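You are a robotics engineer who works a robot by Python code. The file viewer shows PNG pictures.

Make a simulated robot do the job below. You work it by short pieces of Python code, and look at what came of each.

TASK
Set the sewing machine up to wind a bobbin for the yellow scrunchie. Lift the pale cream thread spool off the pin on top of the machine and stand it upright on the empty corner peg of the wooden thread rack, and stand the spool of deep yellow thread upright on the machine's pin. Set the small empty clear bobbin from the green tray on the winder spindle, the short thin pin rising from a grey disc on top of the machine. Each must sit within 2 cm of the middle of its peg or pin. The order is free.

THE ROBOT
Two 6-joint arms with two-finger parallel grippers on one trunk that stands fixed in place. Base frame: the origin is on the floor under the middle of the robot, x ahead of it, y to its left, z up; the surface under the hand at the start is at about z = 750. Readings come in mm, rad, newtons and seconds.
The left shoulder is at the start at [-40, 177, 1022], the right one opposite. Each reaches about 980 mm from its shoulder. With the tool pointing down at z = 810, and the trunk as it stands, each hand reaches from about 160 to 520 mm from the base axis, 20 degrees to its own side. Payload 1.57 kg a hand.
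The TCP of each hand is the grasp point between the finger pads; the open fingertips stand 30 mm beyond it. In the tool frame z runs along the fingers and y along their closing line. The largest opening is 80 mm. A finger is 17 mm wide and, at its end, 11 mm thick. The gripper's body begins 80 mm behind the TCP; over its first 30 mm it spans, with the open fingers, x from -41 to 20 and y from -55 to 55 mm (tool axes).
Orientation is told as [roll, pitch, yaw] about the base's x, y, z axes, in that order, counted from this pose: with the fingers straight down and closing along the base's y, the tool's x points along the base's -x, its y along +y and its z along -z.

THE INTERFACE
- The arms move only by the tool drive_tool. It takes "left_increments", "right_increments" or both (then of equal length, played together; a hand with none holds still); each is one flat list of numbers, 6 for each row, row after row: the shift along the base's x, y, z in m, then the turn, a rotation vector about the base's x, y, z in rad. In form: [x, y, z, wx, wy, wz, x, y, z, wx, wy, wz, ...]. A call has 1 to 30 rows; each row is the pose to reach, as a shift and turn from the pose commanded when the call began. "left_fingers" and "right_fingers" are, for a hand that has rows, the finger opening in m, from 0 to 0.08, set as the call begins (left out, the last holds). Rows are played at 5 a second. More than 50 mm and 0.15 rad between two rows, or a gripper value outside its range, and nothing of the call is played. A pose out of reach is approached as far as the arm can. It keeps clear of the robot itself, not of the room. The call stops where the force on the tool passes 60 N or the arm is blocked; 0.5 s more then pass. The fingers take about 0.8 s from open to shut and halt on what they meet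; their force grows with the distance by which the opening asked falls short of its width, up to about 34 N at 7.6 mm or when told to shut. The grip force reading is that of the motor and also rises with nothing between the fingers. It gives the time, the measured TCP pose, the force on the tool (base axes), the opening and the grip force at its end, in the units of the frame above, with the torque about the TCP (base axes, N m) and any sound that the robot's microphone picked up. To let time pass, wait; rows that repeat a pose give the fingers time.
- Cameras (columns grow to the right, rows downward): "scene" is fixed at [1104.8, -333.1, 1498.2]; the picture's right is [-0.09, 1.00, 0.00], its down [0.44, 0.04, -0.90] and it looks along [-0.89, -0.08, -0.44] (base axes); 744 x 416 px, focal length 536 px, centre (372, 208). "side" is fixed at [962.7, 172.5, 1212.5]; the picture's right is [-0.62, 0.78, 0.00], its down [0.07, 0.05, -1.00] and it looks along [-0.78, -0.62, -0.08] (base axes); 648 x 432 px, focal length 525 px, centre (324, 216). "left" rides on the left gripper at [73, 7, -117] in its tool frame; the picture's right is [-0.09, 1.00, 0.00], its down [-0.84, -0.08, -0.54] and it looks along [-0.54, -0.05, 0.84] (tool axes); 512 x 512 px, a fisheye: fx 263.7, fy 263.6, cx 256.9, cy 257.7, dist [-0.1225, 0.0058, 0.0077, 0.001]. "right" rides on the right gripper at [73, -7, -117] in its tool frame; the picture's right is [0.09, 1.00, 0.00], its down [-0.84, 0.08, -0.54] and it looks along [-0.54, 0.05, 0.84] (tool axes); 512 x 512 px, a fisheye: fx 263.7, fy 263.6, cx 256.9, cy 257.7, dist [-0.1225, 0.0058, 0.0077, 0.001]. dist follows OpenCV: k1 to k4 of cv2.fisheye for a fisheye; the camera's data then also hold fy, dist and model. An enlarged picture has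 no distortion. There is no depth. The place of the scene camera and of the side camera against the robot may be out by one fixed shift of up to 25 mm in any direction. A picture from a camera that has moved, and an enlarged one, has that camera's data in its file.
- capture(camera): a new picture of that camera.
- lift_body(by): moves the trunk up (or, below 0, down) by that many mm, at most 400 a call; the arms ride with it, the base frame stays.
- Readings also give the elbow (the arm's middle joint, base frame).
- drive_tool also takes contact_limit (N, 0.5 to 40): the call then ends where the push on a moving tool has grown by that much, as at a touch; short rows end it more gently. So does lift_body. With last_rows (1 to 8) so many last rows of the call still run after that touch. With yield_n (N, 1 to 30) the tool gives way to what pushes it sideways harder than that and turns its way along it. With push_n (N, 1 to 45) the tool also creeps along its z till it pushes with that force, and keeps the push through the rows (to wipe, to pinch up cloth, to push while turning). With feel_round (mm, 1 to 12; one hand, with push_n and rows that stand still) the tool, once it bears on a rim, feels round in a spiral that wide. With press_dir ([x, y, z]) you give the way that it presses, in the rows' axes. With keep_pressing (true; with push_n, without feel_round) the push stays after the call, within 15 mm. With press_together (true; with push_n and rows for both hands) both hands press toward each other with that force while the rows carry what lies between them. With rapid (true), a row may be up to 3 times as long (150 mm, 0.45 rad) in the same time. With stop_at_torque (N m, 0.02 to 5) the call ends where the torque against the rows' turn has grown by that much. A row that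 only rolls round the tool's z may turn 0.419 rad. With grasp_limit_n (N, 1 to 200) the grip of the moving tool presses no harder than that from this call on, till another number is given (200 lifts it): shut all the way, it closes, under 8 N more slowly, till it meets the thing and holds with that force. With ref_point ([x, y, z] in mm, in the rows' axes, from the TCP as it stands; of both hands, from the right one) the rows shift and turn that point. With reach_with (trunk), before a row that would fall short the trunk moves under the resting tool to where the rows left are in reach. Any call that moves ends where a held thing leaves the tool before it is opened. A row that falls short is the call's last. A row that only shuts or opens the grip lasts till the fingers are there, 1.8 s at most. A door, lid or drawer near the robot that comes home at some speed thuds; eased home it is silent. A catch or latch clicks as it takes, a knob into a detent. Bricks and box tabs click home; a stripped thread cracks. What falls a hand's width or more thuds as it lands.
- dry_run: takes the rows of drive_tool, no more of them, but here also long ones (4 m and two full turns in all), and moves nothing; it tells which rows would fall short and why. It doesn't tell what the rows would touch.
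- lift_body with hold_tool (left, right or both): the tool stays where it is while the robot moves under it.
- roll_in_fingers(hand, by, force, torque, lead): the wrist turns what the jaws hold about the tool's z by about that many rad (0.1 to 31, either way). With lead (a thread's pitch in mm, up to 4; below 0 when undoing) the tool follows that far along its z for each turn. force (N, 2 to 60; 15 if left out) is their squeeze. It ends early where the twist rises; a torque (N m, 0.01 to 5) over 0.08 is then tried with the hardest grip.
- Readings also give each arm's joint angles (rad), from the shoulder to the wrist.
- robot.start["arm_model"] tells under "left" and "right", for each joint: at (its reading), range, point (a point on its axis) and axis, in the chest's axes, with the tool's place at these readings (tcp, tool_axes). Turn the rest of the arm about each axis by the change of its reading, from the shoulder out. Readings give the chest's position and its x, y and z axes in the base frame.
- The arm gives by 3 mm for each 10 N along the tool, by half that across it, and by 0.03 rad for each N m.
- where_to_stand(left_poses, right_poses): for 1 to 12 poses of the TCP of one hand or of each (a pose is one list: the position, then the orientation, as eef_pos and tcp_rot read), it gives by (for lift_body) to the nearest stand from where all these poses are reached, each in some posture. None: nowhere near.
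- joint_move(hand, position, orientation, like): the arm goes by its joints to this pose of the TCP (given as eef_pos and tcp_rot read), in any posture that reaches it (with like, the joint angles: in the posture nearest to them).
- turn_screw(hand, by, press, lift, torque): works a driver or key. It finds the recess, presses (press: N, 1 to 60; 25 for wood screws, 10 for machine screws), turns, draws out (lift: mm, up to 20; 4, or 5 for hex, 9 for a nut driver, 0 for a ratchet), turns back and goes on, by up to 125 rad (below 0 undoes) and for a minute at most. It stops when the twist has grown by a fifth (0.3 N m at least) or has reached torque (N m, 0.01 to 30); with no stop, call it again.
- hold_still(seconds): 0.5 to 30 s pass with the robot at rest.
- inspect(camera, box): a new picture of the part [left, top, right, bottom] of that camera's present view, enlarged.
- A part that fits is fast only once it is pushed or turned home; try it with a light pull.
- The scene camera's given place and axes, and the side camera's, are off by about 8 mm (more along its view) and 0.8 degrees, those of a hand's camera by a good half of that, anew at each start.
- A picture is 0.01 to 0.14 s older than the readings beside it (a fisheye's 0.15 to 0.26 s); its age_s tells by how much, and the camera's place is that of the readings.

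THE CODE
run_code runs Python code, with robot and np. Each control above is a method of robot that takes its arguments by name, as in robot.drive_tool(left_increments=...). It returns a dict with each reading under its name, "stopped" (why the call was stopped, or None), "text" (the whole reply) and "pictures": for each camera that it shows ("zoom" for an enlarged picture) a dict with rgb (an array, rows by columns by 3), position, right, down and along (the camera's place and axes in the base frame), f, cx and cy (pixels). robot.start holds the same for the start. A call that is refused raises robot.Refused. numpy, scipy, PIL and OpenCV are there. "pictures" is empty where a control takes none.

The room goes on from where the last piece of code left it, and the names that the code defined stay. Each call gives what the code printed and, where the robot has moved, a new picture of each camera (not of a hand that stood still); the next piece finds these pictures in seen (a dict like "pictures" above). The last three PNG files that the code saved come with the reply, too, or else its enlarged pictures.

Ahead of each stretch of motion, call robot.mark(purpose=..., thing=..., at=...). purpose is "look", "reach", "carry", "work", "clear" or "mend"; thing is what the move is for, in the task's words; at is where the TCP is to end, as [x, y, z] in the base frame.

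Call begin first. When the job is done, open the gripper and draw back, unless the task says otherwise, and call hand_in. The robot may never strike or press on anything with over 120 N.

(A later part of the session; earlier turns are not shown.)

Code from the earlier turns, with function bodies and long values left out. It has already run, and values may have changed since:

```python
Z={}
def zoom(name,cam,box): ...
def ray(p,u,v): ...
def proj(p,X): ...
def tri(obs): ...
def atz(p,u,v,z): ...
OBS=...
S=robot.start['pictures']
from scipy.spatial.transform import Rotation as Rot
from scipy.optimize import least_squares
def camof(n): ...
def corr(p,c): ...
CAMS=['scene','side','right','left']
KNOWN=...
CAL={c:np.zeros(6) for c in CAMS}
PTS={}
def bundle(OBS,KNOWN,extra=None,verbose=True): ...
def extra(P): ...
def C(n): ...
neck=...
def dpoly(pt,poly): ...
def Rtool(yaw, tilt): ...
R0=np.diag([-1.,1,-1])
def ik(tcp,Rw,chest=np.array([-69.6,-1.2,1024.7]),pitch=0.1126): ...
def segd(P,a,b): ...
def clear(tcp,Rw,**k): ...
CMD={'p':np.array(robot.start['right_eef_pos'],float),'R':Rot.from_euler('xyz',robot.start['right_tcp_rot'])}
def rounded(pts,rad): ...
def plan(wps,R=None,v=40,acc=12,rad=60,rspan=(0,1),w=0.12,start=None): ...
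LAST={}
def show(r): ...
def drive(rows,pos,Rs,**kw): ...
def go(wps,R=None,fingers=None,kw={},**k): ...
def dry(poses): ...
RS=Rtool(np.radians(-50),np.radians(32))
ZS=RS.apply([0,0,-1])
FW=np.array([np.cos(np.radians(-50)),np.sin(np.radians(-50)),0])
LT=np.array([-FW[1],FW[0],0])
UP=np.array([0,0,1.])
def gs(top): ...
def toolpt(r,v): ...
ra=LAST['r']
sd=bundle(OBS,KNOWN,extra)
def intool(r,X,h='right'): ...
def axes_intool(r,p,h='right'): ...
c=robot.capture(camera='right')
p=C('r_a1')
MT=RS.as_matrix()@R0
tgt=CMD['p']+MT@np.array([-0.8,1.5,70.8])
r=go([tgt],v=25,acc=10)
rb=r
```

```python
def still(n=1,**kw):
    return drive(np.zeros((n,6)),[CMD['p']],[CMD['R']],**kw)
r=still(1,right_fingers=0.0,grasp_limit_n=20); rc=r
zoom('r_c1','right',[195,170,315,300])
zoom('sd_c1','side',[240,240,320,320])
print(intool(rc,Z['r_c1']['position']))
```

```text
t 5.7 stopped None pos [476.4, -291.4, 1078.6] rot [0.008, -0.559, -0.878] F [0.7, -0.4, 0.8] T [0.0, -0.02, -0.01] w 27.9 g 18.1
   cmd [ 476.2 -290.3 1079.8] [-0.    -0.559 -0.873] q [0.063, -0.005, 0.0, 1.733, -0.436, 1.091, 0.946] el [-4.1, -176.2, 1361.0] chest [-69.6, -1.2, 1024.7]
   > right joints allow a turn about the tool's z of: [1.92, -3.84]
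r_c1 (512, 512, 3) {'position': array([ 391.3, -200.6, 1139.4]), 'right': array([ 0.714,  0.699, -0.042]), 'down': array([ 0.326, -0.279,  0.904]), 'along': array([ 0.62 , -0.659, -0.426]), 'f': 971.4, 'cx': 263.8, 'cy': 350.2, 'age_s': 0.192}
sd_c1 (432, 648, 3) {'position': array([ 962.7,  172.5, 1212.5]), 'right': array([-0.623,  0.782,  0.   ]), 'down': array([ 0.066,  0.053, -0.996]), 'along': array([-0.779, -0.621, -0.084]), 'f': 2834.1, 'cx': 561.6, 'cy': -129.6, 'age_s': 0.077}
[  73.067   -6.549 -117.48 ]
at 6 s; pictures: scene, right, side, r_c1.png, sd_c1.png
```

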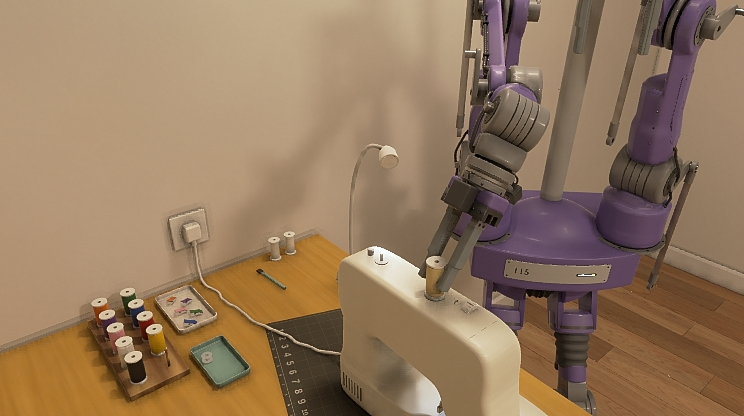

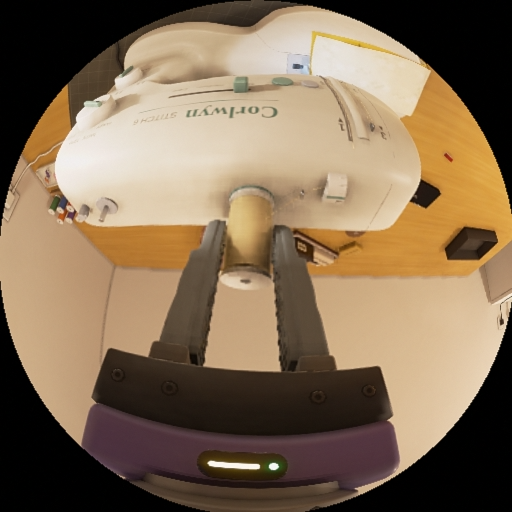

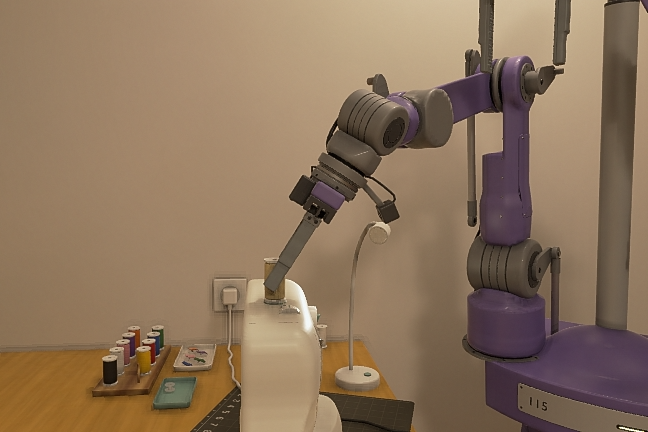

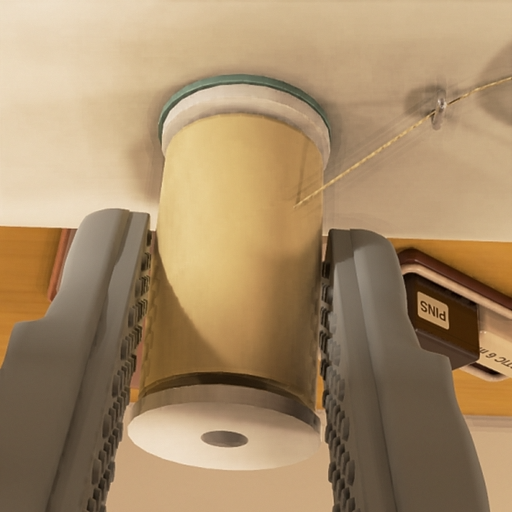

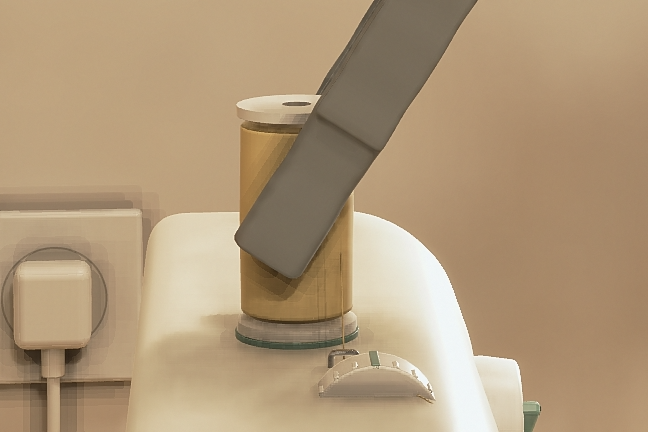

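```python
import time
A=np.array([.707,.707,0]); B=np.array([.707,-.707,0])
for nm,(u,v,z) in {'wheel end':(32,135,1000),'wheel':(30,70,960),'wheel2':(130,5,960),'head end':(400,497,1015),'head2':(498,420,1000),'front':(300,130,1000),'back':(200,330,1015)}.items():
    X=atz(C('r_top'),u,v,z); print(nm,np.round(X),'a',round(X@A),'b',round(X@B))
def dmach(P):
    P=np.atleast_2d(P); a=P@A;b=P@B
    d=np.c_[np.maximum(np.maximum(-70-a,a-235),0),np.maximum(np.maximum(470-b,b-590),0),np.maximum(P[:,2]-1035,0)]
    return np.linalg.norm(d,axis=1).min()
def check(pos,Rs,held=46):
    for p,R in zip(pos,Rs):
        s=ik(p,R); M=R.as_matrix()@R0
        fa=np.linspace(s['E'],s['F'],10); wr=np.linspace(s['F'],s['W'],4); gb=np.linspace(s['W'],p-80*M[:,2],4)
        print(np.round(p),'held',round(dmach(p+9*FW-held*UP)),'cam',round(dmach(p+M@[73,-7,-117])),'body',round(dmach(gb)),'wrist',round(dmach(wr)),'fore',round(dmach(fa)),'lamp',clear(p,R)[4:])
G_PIN=CMD['p'].copy(); OFF=np.r_[PTS['cream_top'][:2],1033.5]-G_PIN
hov=np.r_[PTS['peg_top'][:2],PTS['peg_top'][2]+12]-OFF
wps=[G_PIN+[0,0,85],[425,-570,1150],hov+[0,0,110],hov]
rows,pos,Rs=plan(wps,rad=[27,130,80],v=46,acc=8); print(len(rows),OFF,hov); check(pos,Rs)
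```

```text
wheel end [ 385. -450. 1000.] a -46 b 591
wheel [ 368. -459.  960.] a -64 b 584
wheel2 [ 329. -407.  960.] a -56 b 520
head end [ 596. -236. 1015.] a 255 b 588
head2 [ 544. -184. 1000.] a 255 b 514
front [ 371. -318. 1000.] a 37 b 487
back [ 485. -361. 1015.] a 88 b 598
22 [  5.465  -7.434 -46.296] [ 377.284 -770.336  860.624]
[ 476. -290. 1084.] held 3 cam 121 body 117 wrist 239 fore 273 lamp [220.32 300.98]
[ 476. -290. 1095.] held 14 cam 132 body 128 wrist 251 fore 284 lamp [220.61 305.63]
[ 476. -290. 1115.] held 34 cam 149 body 147 wrist 270 fore 302 lamp [220.99 313.2 ]
[ 476. -290. 1142.] held 61 cam 175 body 175 wrist 297 fore 327 lamp [221.33 322.66]
[ 472. -312. 1163.] held 82 cam 193 body 196 wrist 317 fore 344 lamp [221.8  325.26]
[ 465. -354. 1161.] held 80 cam 188 body 194 wrist 313 fore 337 lamp [222.17 318.01]
[ 457. -398. 1159.] held 81 cam 185 body 192 wrist 311 fore 329 lamp [221.85 308.4 ]
[ 449. -442. 1157.] held 90 cam 182 body 190 wrist 308 fore 323 lamp [220.54 298.03]
[ 440. -485. 1152.] held 102 cam 178 body 186 wrist 304 fore 315 lamp [218.   286.56]
[ 432. -528. 1142.] held 115 cam 168 body 181 wrist 294 fore 303 lamp [213.97 273.02]
[ 424. -569. 1127.] held 133 cam 156 body 177 wrist 280 fore 289 lamp [208.24 257.58]
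[ 416. -607. 1107.] held 159 cam 147 body 178 wrist 265 fore 273 lamp [200.64 240.78]
[ 407. -643. 1083.] held 189 cam 146 body 185 wrist 252 fore 255 lamp [191.07 223.1 ]
[ 400. -677. 1054.] held 220 cam 153 body 198 wrist 237 fore 238 lamp [179.41 205.28]
[ 392. -709. 1025.] held 251 cam 172 body 215 wrist 225 fore 225 lamp [165.15 188.73]
[ 385. -739.  993.] held 280 cam 195 body 231 wrist 215 fore 215 lamp [148.66 172.45]
[ 380. -759.  956.] held 300 cam 214 body 237 wrist 203 fore 203 lamp [132.32 156.48]
[ 378. -768.  922.] held 308 cam 224 body 233 wrist 193 fore 193 lamp [119.44 143.81]
[ 377. -770.  895.] held 311 cam 226 body 229 wrist 185 fore 185 lamp [110.05 134.57]
[ 377. -770.  876.] held 311 cam 226 body 226 wrist 181 fore 179 lamp [103.47 128.25]
[ 377. -770.  864.] held 311 cam 226 body 225 wrist 180 fore 176 lamp [ 99.35 124.64]
[ 377. -770.  861.] held 311 cam 226 body 224 wrist 179 fore 175 lamp [ 97.94 123.44]
at 6 s; pictures: none, as the robot has not moved
```

```python
time.sleep(0.3); zoom('r_c2','right',[195,170,315,300])
robot.mark(purpose='carry',thing='pale cream thread spool',at=[float(x) for x in np.r_[PTS['peg_base']]-OFF])
wps=[G_PIN+[0,0,88],[432,-540,1140],hov+[0,0,100],hov]
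r=go(wps,rad=[27,130,80],v=46,acc=7); rd=r
time.sleep(0.5)
zoom('r_d1','right',[195,130,315,300])
zoom('sd_d1','side',[100,300,200,400])
zoom('sc_d1','scene',[110,280,220,390])
```

```text
r_c2 (512, 512, 3) {'position': array([ 391.3, -200.6, 1139.4]), 'right': array([ 0.714,  0.699, -0.042]), 'down': array([ 0.326, -0.279,  0.904]), 'along': array([ 0.62 , -0.659, -0.426]), 'f': 971.4, 'cx': 263.8, 'cy': 350.2, 'age_s': 0.192}
t 10.8 stopped None pos [375.9, -769.8, 859.2] rot [0.008, -0.559, -0.878] F [0.2, -0.2, -0.1] T [0.0, 0.02, -0.02] w 27.9 g 17.8
   cmd [ 377.3 -770.3  860.6] [-0.    -0.559 -0.873] q [0.984, 0.794, 0.0, 2.169, 0.175, 0.955, -0.14] el [122.8, -379.5, 1247.4] chest [-69.6, -1.2, 1024.7]
   > right joints allow a turn about the tool's z of: [3.142, -2.793]
r_d1 (512, 512, 3) {'position': array([ 290.3, -679.8,  920.1]), 'right': array([ 0.713,  0.7  , -0.043]), 'down': array([ 0.326, -0.278,  0.903]), 'along': array([ 0.62 , -0.658, -0.426]), 'f': 701.6, 'cx': 262.2, 'cy': 395.0, 'age_s': 0.186}
sd_d1 (432, 648, 3) {'position': array([ 962.7,  172.5, 1212.5]), 'right': array([-0.623,  0.782,  0.   ]), 'down': array([ 0.066,  0.053, -0.996]), 'along': array([-0.779, -0.621, -0.084]), 'f': 2267.3, 'cx': 1075.7, 'cy': -362.9, 'age_s': 0.037}
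sc_d1 (416, 744, 3) {'position': array([1104.8, -333.1, 1498.2]), 'right': array([-0.09 ,  0.996,  0.   ]), 'down': array([ 0.441,  0.04 , -0.897]), 'along': array([-0.893, -0.08 , -0.443]), 'f': 2025.2, 'cx': 1154.8, 'cy': -272.3, 'age_s': 0.046}
at 11 s; pictures: scene, right, side, r_d1.png, sd_d1.png, sc_d1.png
```

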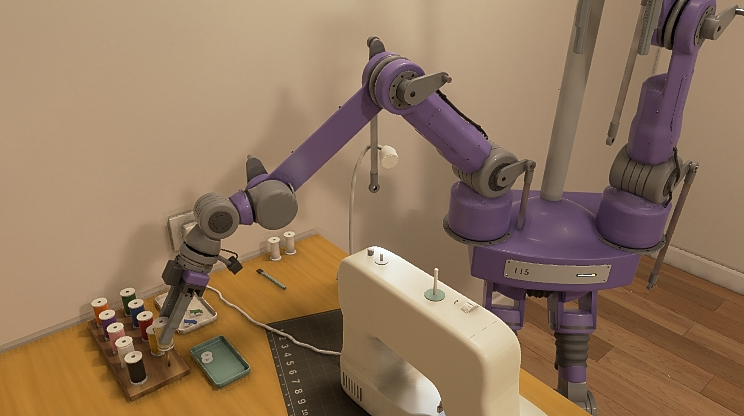

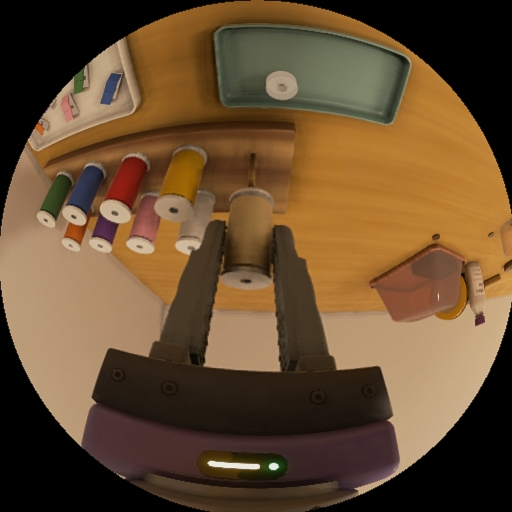

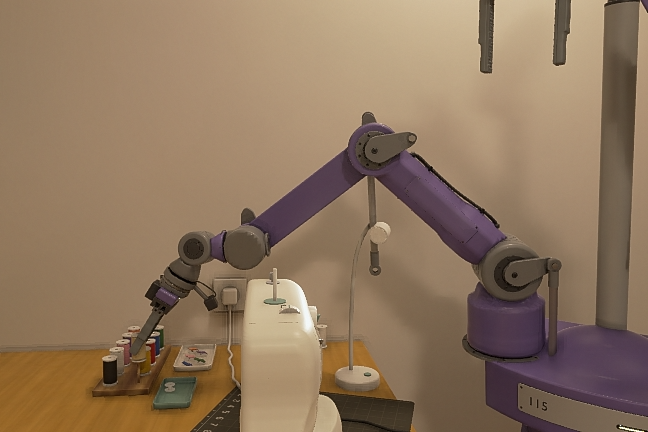

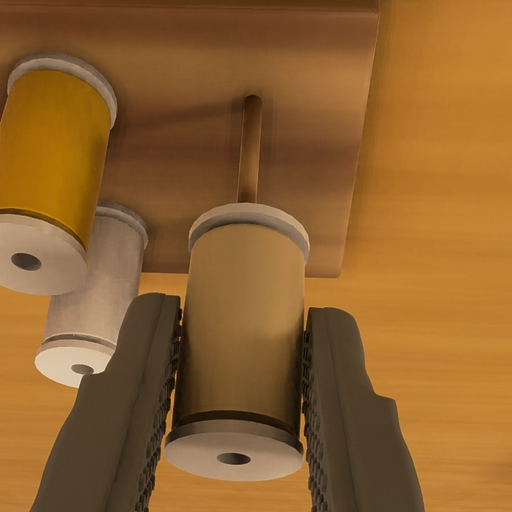

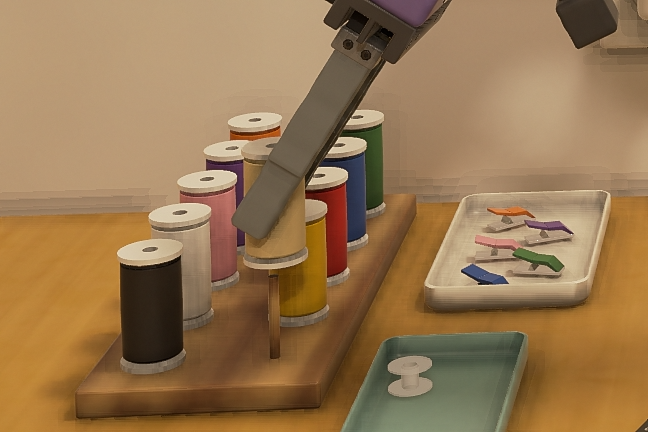

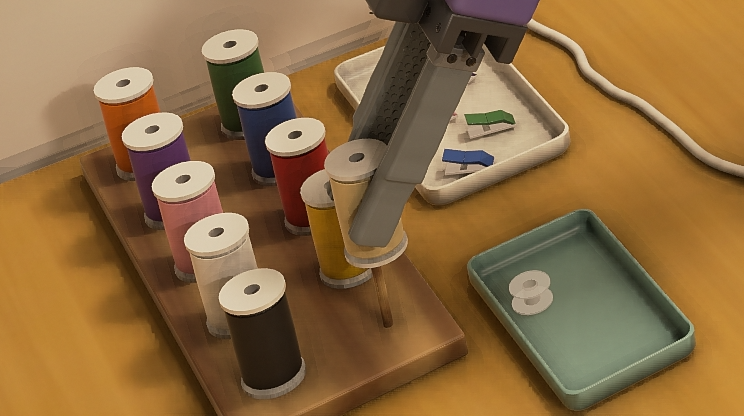

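```python
zoom('sc_lamp2','scene',[320,120,430,260])
zoom('sd_lamp2','side',[320,205,410,400])
zoom('l_lamp2','left',[50,70,145,130])
print('rod end',tri([(corr(seen['scene'],CAL['scene']),374,187),(corr(seen['side'],CAL['side']),375,270)]))
```

```text
sc_lamp2 (416, 744, 3) {'position': array([1104.8, -333.1, 1498.2]), 'right': array([-0.09 ,  0.996,  0.   ]), 'down': array([ 0.441,  0.04 , -0.897]), 'along': array([-0.893, -0.08 , -0.443]), 'f': 1591.2, 'cx': 363.1, 'cy': 261.5, 'age_s': 0.046}
sd_lamp2 (432, 648, 3) {'position': array([ 962.7,  172.5, 1212.5]), 'right': array([-0.623,  0.782,  0.   ]), 'down': array([ 0.066,  0.053, -0.996]), 'along': array([-0.779, -0.621, -0.084]), 'f': 1162.7, 'cx': 233.2, 'cy': 24.4, 'age_s': 0.037}
l_lamp2 (512, 512, 3) {'position': array([ 207.6,  -49.5, 1482.2]), 'right': array([0.091, 0.996, 0.   ]), 'down': array([ 0.838, -0.077,  0.541]), 'along': array([ 0.539, -0.049, -0.841]), 'f': 318.0, 'cx': 681.8, 'cy': 681.8, 'age_s': 0.212}
rod end (array([  42.287, -421.557,  995.048]), [0.7, 0.7])
at 11 s; pictures: sc_lamp2.png, sd_lamp2.png, l_lamp2.png
```

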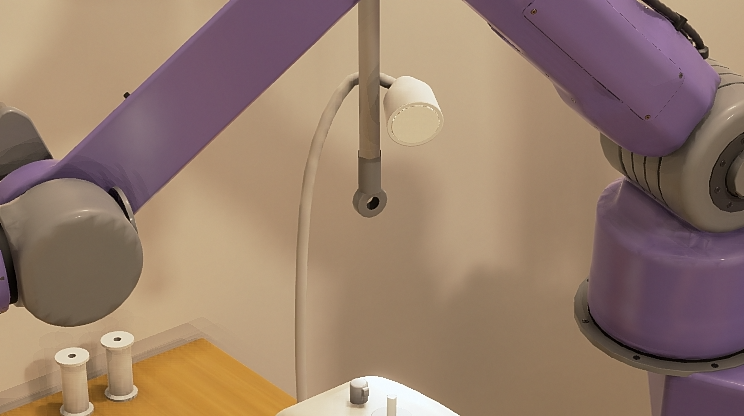

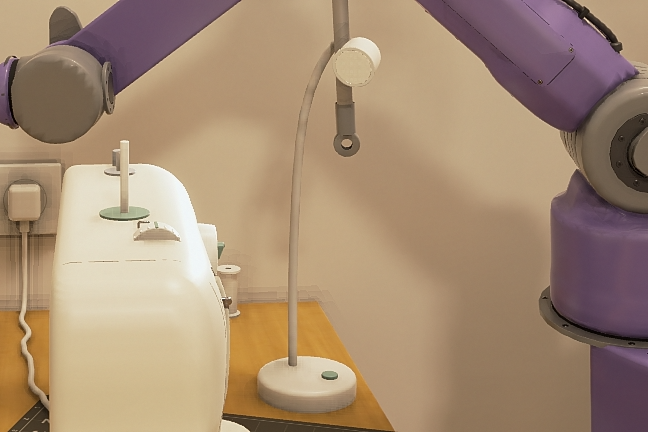

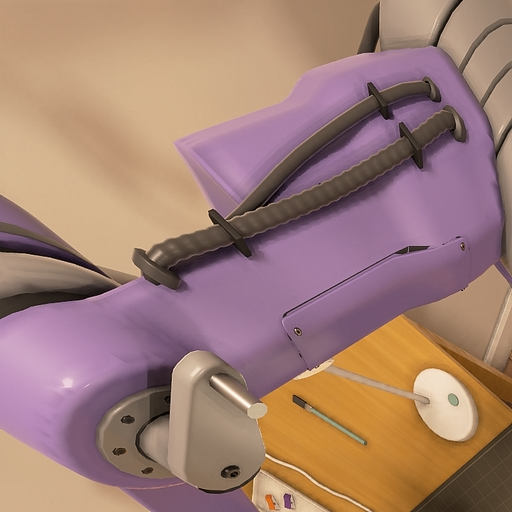

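```python
NECK=[]
neck['r_lamp']=[(275,366),(250,338),(225,303),(208,272),(204,245),(211,212),(226,197),(248,200),(275,213),(303,228)]
neck['sd_lamp']=neck['sd_lamp'][:-1]+[(343,41),(352,43)]
neck['sc_lamp']=neck['sc_lamp']+[(400,88)]
for u,v in neck['r_lamp'][1:]:
    o,d=ray(C('r_lamp'),u,v); best=min(((sum(dpoly(proj(C(n),o+d*t),neck[n])**2 for n in('sc_lamp','sd_lamp','l_lamp')),t) for t in np.arange(300,760,1.)))
    NECK.append(o+d*best[1]); print(np.round(NECK[-1]),round(best[0]))
NECK=np.array(NECK); NK=np.concatenate([np.linspace(a,b,8) for a,b in zip(NECK[:-1],NECK[1:])])
HEAD=np.array([NECK[-1]+(PTS['lamp_face']-NECK[-1])*t for t in np.linspace(0.35,1,6)])
print('rod at head height',tri([(C('sc_lamp2'),369,80),(C('sd_lamp2'),341.5,45)]), 'rod end',tri([(C('sc_lamp2'),370,203),(C('sd_lamp2'),346.5,144.5)]))
CZ=np.array([0.1124,0,0.9937])
def rod(p,R):
    s=ik(p,R); top=s['E']+66.5*s['side']+7*s['u']; end=top-272*CZ
    return top,end
def rodclear(p,R):
    a,b=rod(p,R); return round(segd(HEAD,a,b).min()-19-7),round(segd(NK,a,b).min()-5-7)
print(ik(CMD['p'],RS)['E'],rod(CMD['p'],RS))
rows,pos,Rs=plan(wps,rad=[27,130,80],v=46,acc=7,start=(G_PIN,RS))
for p,R in zip(pos[8:],Rs[8:]): print(np.round(p),np.round(rod(p,R)[1]),rodclear(p,R))
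for yaw in(-50,-65,-80,-90):
  for t in (20,32):
    Rw=Rtool(np.radians(yaw),np.radians(t)); z=Rw.apply([0,0,-1])
    for nm,X in(('peg',[383,-778,792]),('yel',[346,-815,792]),('bob',[349,-718,755])):
        g=np.array(X)-18*z
        print(yaw,t,nm,[rodclear(g+UP*h,Rw) for h in(0,30,60,120,200,300)])
```

```text
[  59. -471.  874.] 1
[  56. -469.  954.] 1
[  54. -465. 1008.] 1
[  52. -457. 1044.] 3
[  47. -446. 1072.] 0
[  46. -435. 1088.] 0
[  48. -424. 1094.] 1
[  51. -412. 1094.] 1
[  54. -400. 1091.] 107
rod at head height (array([  52.714, -421.803, 1091.914]), [1.3, 1.3]) rod end (array([  44.942, -420.182,  994.23 ]), [0.4, 0.4])
[ 122.015 -380.072 1246.477] (array([  70.984, -422.895, 1252.247]), array([  40.411, -422.895,  981.961]))
[ 446. -457. 1147.] [ -53. -241. 1094.] (169, 179)
[ 439. -499. 1137.] [ -47. -247. 1093.] (160, 171)
[ 431. -538. 1122.] [ -39. -256. 1091.] (148, 158)
[ 423. -577. 1104.] [ -29. -269. 1087.] (132, 142)
[ 415. -613. 1082.] [ -19. -285. 1082.] (113, 123)
[ 407. -647. 1056.] [  -9. -304. 1074.] (91, 102)
[ 399. -681. 1030.] [   0. -325. 1063.] (68, 78)
[ 391. -714. 1004.] [   8. -349. 1049.] (45, 53)
[ 384. -743.  973.] [  16. -372. 1033.] (24, 29)
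[ 380. -760.  941.] [  23. -391. 1018.] (10, 12)
[ 378. -768.  913.] [  29. -404. 1005.] (4, 1)
[ 377. -770.  890.] [  34. -413.  995.] (3, -7)
[ 377. -770.  874.] [  37. -418.  988.] (4, -11)
[ 377. -770.  864.] [  40. -422.  983.] (5, -8)
[ 377. -770.  861.] [  40. -423.  982.] (6, -7)
-50 20 peg [(32, 5), (23, 5), (15, 3), (6, -11), (6, 1), (10, 3)]
-50 20 yel [(46, -7), (39, -7), (33, -7), (26, -1), (25, 10), (29, 10)]
-50 20 bob [(16, 11), (5, 1), (-2, -10), (8, 10), (36, 42), (59, 65)]
-50 32 peg [(21, 5), (11, 0), (5, -10), (7, 6), (26, 29), (40, 45)]
-50 32 yel [(37, -6), (30, -5), (25, 0), (24, 16), (34, 35), (45, 47)]
-50 32 bob [(11, 8), (0, -5), (-1, -4), (22, 27), (61, 68), (96, 104)]
-65 20 peg [(31, 12), (21, 14), (12, 12), (-1, -3), (-2, -6), (2, -5)]
-65 20 yel [(42, -8), (34, -8), (27, -8), (19, -9), (17, 3), (22, 3)]
-65 20 bob [(14, 21), (1, 9), (-9, -3), (1, 5), (31, 38), (54, 62)]
-65 32 peg [(17, 20), (5, 13), (-5, 2), (-6, -4), (17, 22), (32, 38)]
-65 32 yel [(29, -3), (20, -5), (14, -11), (12, 6), (24, 26), (36, 39)]
-65 32 bob [(8, 21), (-8, 7), (-15, -8), (14, 22), (55, 63), (90, 98)]
-80 20 peg [(33, 18), (23, 21), (14, 21), (-1, 7), (-9, -7), (-4, -6)]
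-80 20 yel [(41, -3), (33, 1), (26, 0), (15, -6), (11, -7), (18, -10)]
-80 20 bob [(15, 30), (2, 18), (-11, 6), (-8, 0), (22, 30), (44, 52)]
-80 32 peg [(21, 32), (9, 27), (-3, 16), (-20, -3), (1, 10), (15, 23)]
-80 32 yel [(28, 11), (17, 10), (8, 3), (-1, -9), (10, 11), (20, 23)]
-80 32 bob [(9, 35), (-6, 21), (-22, 7), (2, 15), (42, 52), (75, 85)]
-90 20 peg [(36, 22), (27, 24), (18, 26), (3, 15), (-8, 2), (1, 7)]
-90 20 yel [(43, -1), (35, 3), (27, 5), (15, 1), (9, -8), (21, -5)]
-90 20 bob [(18, 34), (5, 25), (-8, 13), (-16, -2), (14, 23), (35, 44)]
-90 32 peg [(25, 38), (14, 38), (3, 28), (-17, 9), (-12, 3), (-1, 9)]
-90 32 yel [(31, 15), (20, 18), (10, 14), (-5, -4), (-2, -1), (6, 8)]
-90 32 bob [(12, 45), (-2, 31), (-17, 18), (-6, 13), (30, 42), (61, 72)]
at 11 s; pictures: none, as the robot has not moved
```

```python
zoom('r_d2','right',[217,145,287,215])
zoom('sd_d2','side',[122,335,172,390])
zoom('sc_d2','scene',[140,320,200,380])
```

```text
r_d2 (512, 512, 3) {'position': array([ 290.3, -679.8,  920.1]), 'right': array([ 0.713,  0.7  , -0.043]), 'down': array([ 0.326, -0.278,  0.903]), 'along': array([ 0.62 , -0.658, -0.426]), 'f': 1652.5, 'cx': 290.3, 'cy': 783.2, 'age_s': 0.186}
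sd_d2 (432, 648, 3) {'position': array([ 962.7,  172.5, 1212.5]), 'right': array([-0.623,  0.782,  0.   ]), 'down': array([ 0.066,  0.053, -0.996]), 'along': array([-0.779, -0.621, -0.084]), 'f': 4122.3, 'cx': 1714.3, 'cy': -934.7, 'age_s': 0.037}
sc_d2 (416, 744, 3) {'position': array([1104.8, -333.1, 1498.2]), 'right': array([-0.09 ,  0.996,  0.   ]), 'down': array([ 0.441,  0.04 , -0.897]), 'along': array([-0.893, -0.08 , -0.443]), 'f': 3712.8, 'cx': 1772.5, 'cy': -776.5, 'age_s': 0.046}
at 11 s; pictures: r_d2.png, sd_d2.png, sc_d2.png
```

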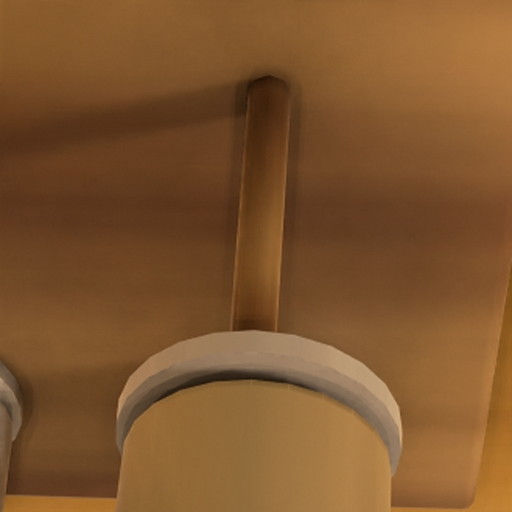

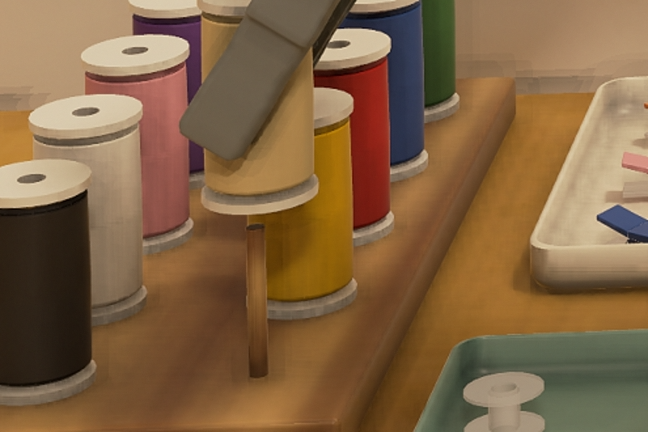

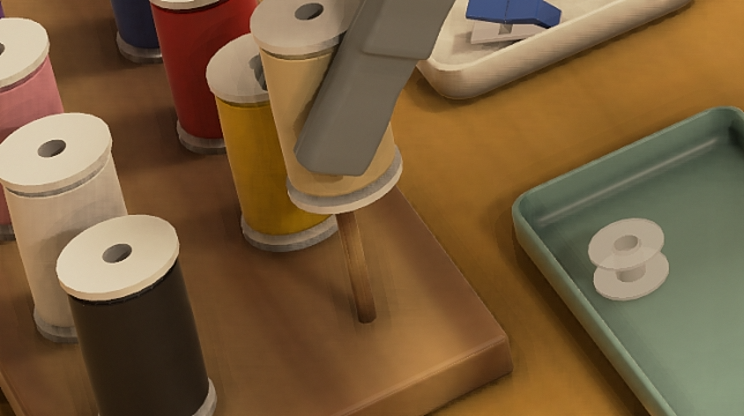

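```python
zoom('r_d3','right',[90,135,220,265])
zoom('r_d4','right',[245,50,320,125])
zoom('sd_d3','side',[245,255,305,315])
```

```text
r_d3 (512, 512, 3) {'position': array([ 290.3, -679.8,  920.1]), 'right': array([ 0.713,  0.7  , -0.043]), 'down': array([ 0.326, -0.278,  0.903]), 'along': array([ 0.62 , -0.658, -0.426]), 'f': 648.5, 'cx': 603.3, 'cy': 466.6, 'age_s': 0.186}
r_d4 (512, 512, 3) {'position': array([ 290.3, -679.8,  920.1]), 'right': array([ 0.713,  0.7  , -0.043]), 'down': array([ 0.326, -0.278,  0.903]), 'along': array([ 0.62 , -0.658, -0.426]), 'f': 788.2, 'cx': 135.7, 'cy': 964.2, 'age_s': 0.186}
sd_d3 (432, 648, 3) {'position': array([ 962.7,  172.5, 1212.5]), 'right': array([-0.623,  0.782,  0.   ]), 'down': array([ 0.066,  0.053, -0.996]), 'along': array([-0.779, -0.621, -0.084]), 'f': 3778.8, 'cx': 676.8, 'cy': -280.8, 'age_s': 0.037}
at 11 s; pictures: r_d3.png, r_d4.png, sd_d3.png
```

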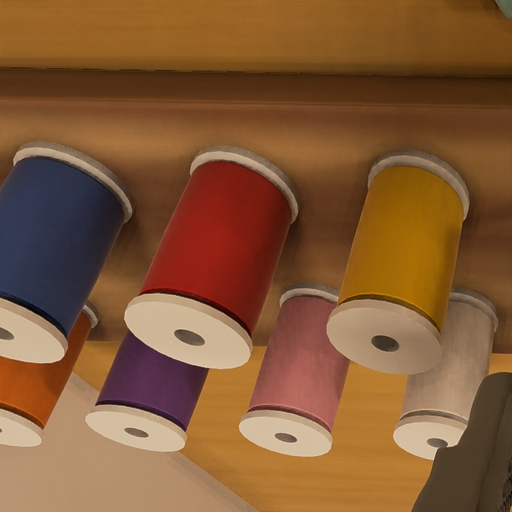

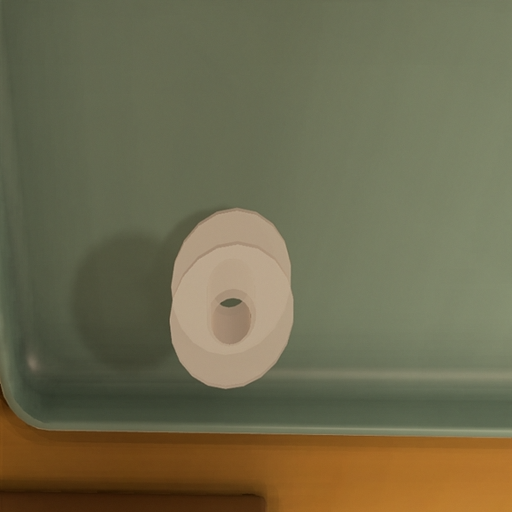

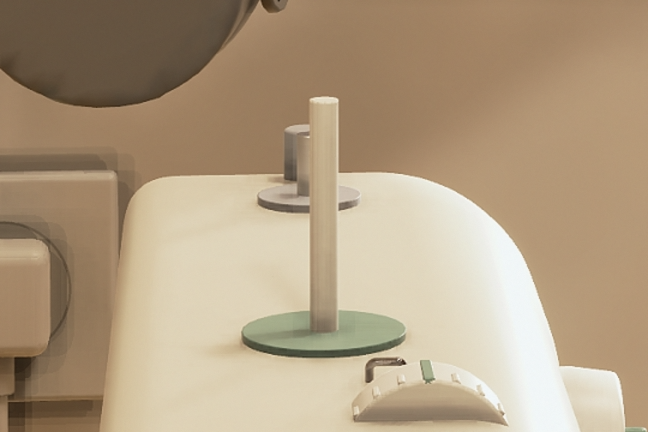

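```python
import re
def station(n):
    m=re.match(r'r_([a-z])\d+$',n)
    return m.group(1) if m else ('0' if n.startswith('r_') else None)
STA={}
def C(n):
    q=corr(Z[n],CAL[camof(n)]); s=station(n)
    return corr(q,STA[s]) if s in STA else q
def bundle(OBS,KNOWN,extra=None,only=None):
    names=list(OBS)
    sts=sorted({station(n) for o in OBS.values() for n,_,_ in o if station(n)})
    X0=[PTS[n] if n in PTS else tri([(C(a),u,v) for a,u,v in OBS[n]])[0] for n in names]
    x0=np.concatenate([np.concatenate([CAL[c] for c in CAMS]),np.zeros(3)]+[STA.get(s,np.zeros(6)) for s in sts]+X0); o0=27+6*len(sts)
    def res(x,show=False):
        cal={c:x[6*i:6*i+6] for i,c in enumerate(CAMS)}; sh=x[24:27]
        st={s:x[27+6*i:33+6*i] for i,s in enumerate(sts)}
        P={n:x[o0+3*i:o0+3+3*i] for i,n in enumerate(names)}
        cache={}
        def pic(n,rel=False):
            key=(n,rel)
            if key not in cache:
                q=corr(Z[n],cal[camof(n)])
                cache[key]=corr(q,st[station(n)]) if (station(n) in st and not rel) else q
            return cache[key]
        r=[]
        def add(nm,X,obs,extra_mm,rel=False):
            out=[]
            for n,u,v in obs:
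                p=pic(n,rel); e=proj(p,X)-[u,v]; d=np.linalg.norm(X-p['position'])
                base=530 if camof(n) in('scene','side') else 264
                s=np.sqrt(0.8**2+(0.12*p['f']/base)**2+(extra_mm*p['f']/d)**2)
                r.extend(e/s); out.append((n,np.round(e,1).tolist()))
            if show and (only is None or nm in only): print(nm,np.round(X,1),out)
        for n in names: add(n,P[n],OBS[n],0.15)
        for n,(X,o) in KNOWN.items(): add(n,np.array(X),o,1.0,True)
        for c in CAMS:
            if c in('scene','side'):
                R=np.array([S[c]['right'],S[c]['down'],S[c]['along']]).T
                r.extend((cal[c][:3]-R.T@sh)/np.array([4,4,8])); r.extend(cal[c][3:]/0.009)
            else:
                r.extend(cal[c][:3]/np.array([3,3,4])); r.extend(cal[c][3:]/0.005)
        for s in sts: r.extend(st[s][:3]/0.7); r.extend(st[s][3:]/0.001)
        r.extend(sh/12)
        if extra: r.extend(extra(P))
        return np.array(r)
    xs=np.concatenate([np.tile([1,1,1,.002,.002,.002],4),np.ones(3),np.tile([1,1,1,.002,.002,.002],len(sts)),np.ones(len(x0)-o0)])
    s=least_squares(res,x0,x_scale=xs,loss='soft_l1',f_scale=2,max_nfev=25)
    x=s.x
    for i,c in enumerate(CAMS): CAL[c]=x[6*i:6*i+6]
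    for i,k in enumerate(sts): STA[k]=x[27+6*i:33+6*i]
    for i,n in enumerate(names): PTS[n]=x[o0+3*i:o0+3+3*i]
    res(x,True); print('cost',s.cost,'right',CAL['right'],{k:np.round(v[:3],1) for k,v in STA.items()})
OBS['yellow_top']+=[('r_d3',385,343.5)]
OBS['red_top']+=[('r_d3',189.5,337.5)]
OBS['white_top']+=[('r_d1',82.5,369.5),('sd_d2',86,111.5),('sc_d2',51.5,148.5)]
OBS['black_top']+=[('sd_d2',31.5,179),('sc_d2',117,253.5)]
OBS['pink_top']=[('r_d3',286,438),('sd_d2',136,50.5),('sc_d1',183,180),('r_a3',354,378)]
OBS['purple_top']=[('r_d3',137,432.5),('sc_d1',152,131),('r_a3',301,376.5),('sd_rack',221,83.5)]
OBS['peg_base']=[('sc_d2',366.5,317),('sd_d2',258,374),('r_d2',269,92),('r_rack2',287,290)]
OBS['peg_top']=[('sc_tray',91,153),('sd_d2',256.5,227)]
OBS['bob_top']+=[('r_d4',231.5,321),('sc_d2',626,243),('sd_d2',504,389)]
OBS['held_top']=[('r_d1',234,459),('sc_d2',309,12)]
OBS['held_foot']=[('r_d2',259.5,432),('sc_d2',345,178),('sd_d2',260.5,194)]
bundle(OBS,KNOWN,extra,only=['cream_top','yellow_top','peg_base','peg_top','bob_top','held_top','held_foot','spindle_top','white_top','red_top'])
for n in('held_foot','held_top'):
    d=PTS[n]-PTS['peg_top']; print(n,'fw',d@FW,'lt',d@LT,'up',d[2])
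```

```text
cream_top [ 482.1 -298.7 1087.9] [('sc_top', [-0.2, -0.2]), ('sd_top', [0.0, 0.1]), ('r_top', [-0.6, -0.8]), ('r_a1', [0.8, -0.0]), ('sc_a1', [0.0, -0.4]), ('sd_a1', [0.0, -0.1])]
spindle_top [ 400.2 -380.4 1046.4] [('sc_top', [0.1, -0.1]), ('r_top2', [0.4, 0.4]), ('l_top', [0.2, -0.7]), ('r_a2', [-0.3, -0.1])]
yellow_top [ 345.4 -816.   820.1] [('sc_rack', [-0.2, 0.3]), ('sd_rack', [0.9, -0.1]), ('r_rack2', [0.1, 0.3]), ('l_rack', [-1.0, -0.6]), ('r_a3', [0.6, 0.1]), ('r_d3', [-0.1, 0.1])]
red_top [ 308.6 -852.4  820.2] [('sc_rack', [-0.1, -0.4]), ('sd_rack', [-0.1, 0.7]), ('r_rack2', [0.3, -0.5]), ('l_rack', [0.4, 0.0]), ('r_a3', [0.5, 0.6]), ('r_d3', [-0.2, 0.1])]
white_top [ 384.9 -855.6  820.1] [('sc_rack', [0.2, -0.3]), ('sd_rack', [-0.2, -0.3]), ('r_rack2', [-0.5, -0.1]), ('l_rack', [0.6, 0.6]), ('r_a2', [0.6, -0.4]), ('r_a3', [-0.4, 0.1]), ('r_d1', [-0.1, -0.0]), ('sd_d2', [-0.0, -0.0]), ('sc_d2', [0.2, 0.4])]
peg_top [ 382.2 -779.3  804.9] [('sc_tray', [-0.6, -0.0]), ('sd_d2', [-0.8, 0.1])]
peg_base [ 382.3 -779.4  765.2] [('sc_d2', [1.0, 0.4]), ('sd_d2', [0.7, -0.1]), ('r_d2', [0.1, 0.8]), ('r_rack2', [0.3, -2.0])]
bob_top [ 349.2 -719.3  766.4] [('sc_tray', [0.0, -0.3]), ('sd_rack', [0.6, 0.8]), ('r_rack2', [-0.1, 0.9]), ('r_d4', [-0.2, -0.1]), ('sc_d2', [0.0, 0.7]), ('sd_d2', [-0.2, -1.0])]
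held_top [ 381.9 -777.3  868.9] [('r_d1', [-0.2, 0.2]), ('sc_d2', [0.2, 0.3])]
held_foot [ 382.2 -777.2  814.4] [('r_d2', [0.4, -1.1]), ('sc_d2', [-0.3, -1.1]), ('sd_d2', [-1.2, -0.3])]
cost 33.2813658510939 right [ 5.281 -2.081 -2.244  0.001 -0.003 -0.   ] {'0': array([-0.2, -0.3, -0. ]), 'a': array([ 0.2,  0.6, -0.5]), 'd': array([ 0.2, -0.3,  0.3])}
held_foot fw -1.5907821940135205 lt 1.3935954260487073 up 9.518018875434564
held_top fw -1.7315084506034433 lt 1.006366396504673 up 64.00109624889546
at 11 s; pictures: none, as the robot has not moved
```

```python
def path(pts,**kw):
    pts=np.array(pts,float); rows=np.c_[(pts-CMD['p'])/1000,np.zeros((len(pts),3))]
    return drive(rows,pts,[CMD['R']]*len(pts),**kw)
H0=CMD['p'].copy(); lat=1.4*FW-1.25*LT
dz=[1.5,4,6.5,8.5,11,15.5,20.5,25.5,30.5,35.5,40,43.5,45.7,47.2,48.3]
pts=[H0+lat*min(1,(i+1)/2)-d*UP for i,d in enumerate(dz)]
r=path(pts,contact_limit=4); re_=r; G_PEG=pts[-1]
zoom('r_e1','right',[195,150,315,300])
zoom('sd_e1','side',[110,340,180,400])
```

```text
t 14.1 stopped None pos [376.1, -772.0, 811.4] rot [0.008, -0.559, -0.878] F [1.1, 0.9, -0.1] T [0.02, 0.03, 0.0] w 27.9 g 18.0
   cmd [ 377.2 -772.2  812.3] [-0.    -0.559 -0.873] q [0.979, 0.892, 0.0, 2.258, 0.169, 0.953, -0.133] el [133.8, -398.6, 1219.3] chest [-69.6, -1.2, 1024.7]
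   > right joints allow a turn about the tool's z of: [3.142, -2.793]
r_e1 (512, 512, 3) {'position': array([ 291. , -681.1,  871.9]), 'right': array([ 0.713,  0.7  , -0.044]), 'down': array([ 0.326, -0.276,  0.904]), 'along': array([ 0.62 , -0.659, -0.425]), 'f': 821.0, 'cx': 262.8, 'cy': 375.1, 'age_s': 0.188}
sd_e1 (432, 648, 3) {'position': array([ 962.7,  172.5, 1212.5]), 'right': array([-0.623,  0.782,  0.   ]), 'down': array([ 0.066,  0.053, -0.996]), 'along': array([-0.779, -0.621, -0.084]), 'f': 3778.8, 'cx': 1612.8, 'cy': -892.8, 'age_s': 0.039}
at 14 s; pictures: scene, right, side, r_e1.png, sd_e1.png
```

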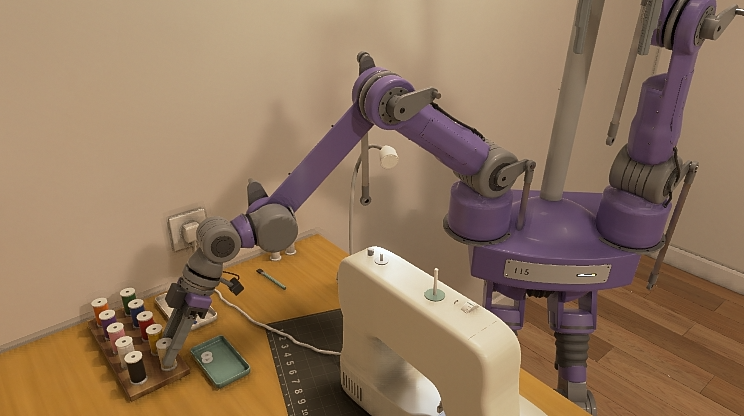

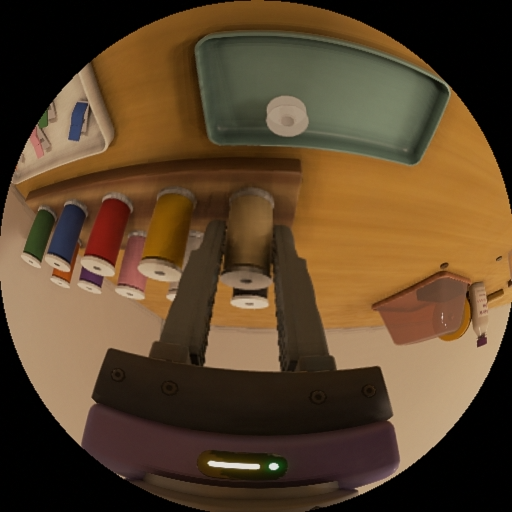

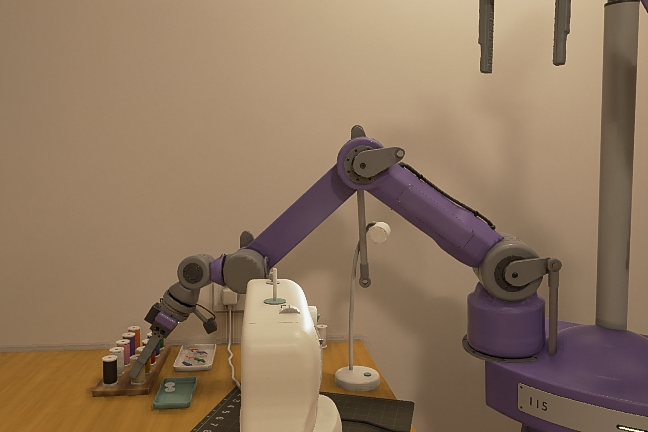

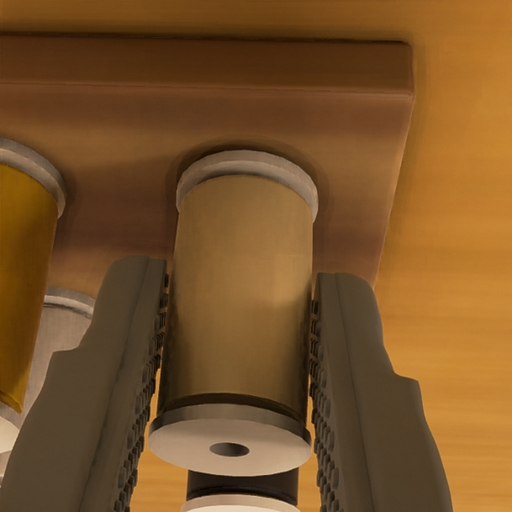

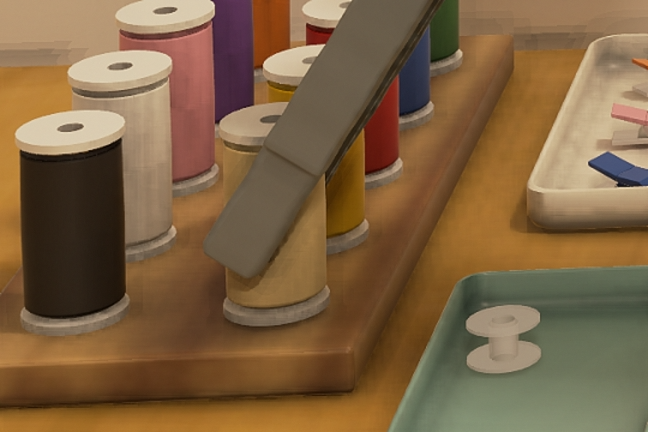

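```python
zoom('r_e2','right',[250,80,325,155])
zoom('r_e3','right',[120,180,210,295])
GY=G_PEG+np.r_[(PTS['yellow_top']-PTS['peg_base'])[:2],-0.4]
robot.mark(purpose='clear',thing='pale cream thread spool',at=[float(x) for x in G_PEG-60*ZS])
r=still(1,right_fingers=0.038)
robot.mark(purpose='reach',thing='spool of deep yellow thread',at=[float(x) for x in GY])
rows,pos,Rs=plan([G_PEG-68*ZS,GY-68*ZS,GY],rad=18,v=17,acc=7)
print(np.round(np.c_[(pos-G_PEG)@LT,(pos-G_PEG)@ZS],1))
r=drive(rows,pos,Rs); rf=r
zoom('r_f1','right',[185,170,325,310])
zoom('sc_f1','scene',[120,310,210,395])
```

```text
r_e2 (512, 512, 3) {'position': array([ 291. , -681.1,  871.9]), 'right': array([ 0.713,  0.7  , -0.044]), 'down': array([ 0.326, -0.276,  0.904]), 'along': array([ 0.62 , -0.659, -0.425]), 'f': 1030.9, 'cx': 92.3, 'cy': 944.7, 'age_s': 0.188}
r_e3 (512, 512, 3) {'position': array([ 291. , -681.1,  871.9]), 'right': array([ 0.713,  0.7  , -0.044]), 'down': array([ 0.326, -0.276,  0.904]), 'along': array([ 0.62 , -0.659, -0.425]), 'f': 980.8, 'cx': 653.2, 'cy': 350.2, 'age_s': 0.188}
t 14.7 stopped None pos [376.2, -772.0, 811.4] rot [0.008, -0.559, -0.878] F [0.2, -0.3, -0.1] T [-0.02, 0.01, 0.0] w 37.8 g 0.0
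   cmd [ 377.2 -772.2  812.3] [-0.    -0.559 -0.873] q [0.979, 0.892, 0.0, 2.258, 0.169, 0.953, -0.133] el [131.9, -396.9, 1220.6] chest [-69.6, -1.2, 1024.7]
   > right joints allow a turn about the tool's z of: [3.142, -2.793]
[[ -0.   -3.4]
 [ -0.  -13.5]
 [  0.  -29.9]
 [  0.  -46.3]
 [ -3.3 -61.9]
 [-18.1 -67.1]
 [-34.5 -66.2]
 [-48.7 -59.4]
 [-51.8 -43.6]
 [-51.8 -27.2]
 [-51.8 -10.8]
 [-51.8  -0.7]
 [-51.8   2.6]]
t 17.6 stopped None pos [340.5, -810.5, 810.4] rot [0.008, -0.559, -0.876] F [0.2, -0.1, 0.3] T [0.0, -0.01, -0.01] w 37.8 g 0.1
   cmd [ 340.3 -808.8  811.9] [-0.    -0.559 -0.873] q [1.059, 0.929, 0.0, 2.236, 0.225, 0.969, -0.23] el [117.5, -414.4, 1210.8] chest [-69.6, -1.2, 1024.7]
   > right joints allow a turn about the tool's z of: [3.142, -2.793]
r_f1 (512, 512, 3) {'position': array([ 253.7, -719.4,  871.4]), 'right': array([ 0.713,  0.7  , -0.043]), 'down': array([ 0.326, -0.278,  0.903]), 'along': array([ 0.621, -0.658, -0.426]), 'f': 882.5, 'cx': 263.3, 'cy': 324.4, 'age_s': 0.205}
sc_f1 (416, 744, 3) {'position': array([1104.8, -333.1, 1498.2]), 'right': array([-0.09 ,  0.996,  0.   ]), 'down': array([ 0.441,  0.04 , -0.897]), 'along': array([-0.893, -0.08 , -0.443]), 'f': 2620.8, 'cx': 1385.1, 'cy': -499.2, 'age_s': 0.065}
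at 18 s; pictures: scene, right, side, r_e3.png, r_f1.png, sc_f1.png
```

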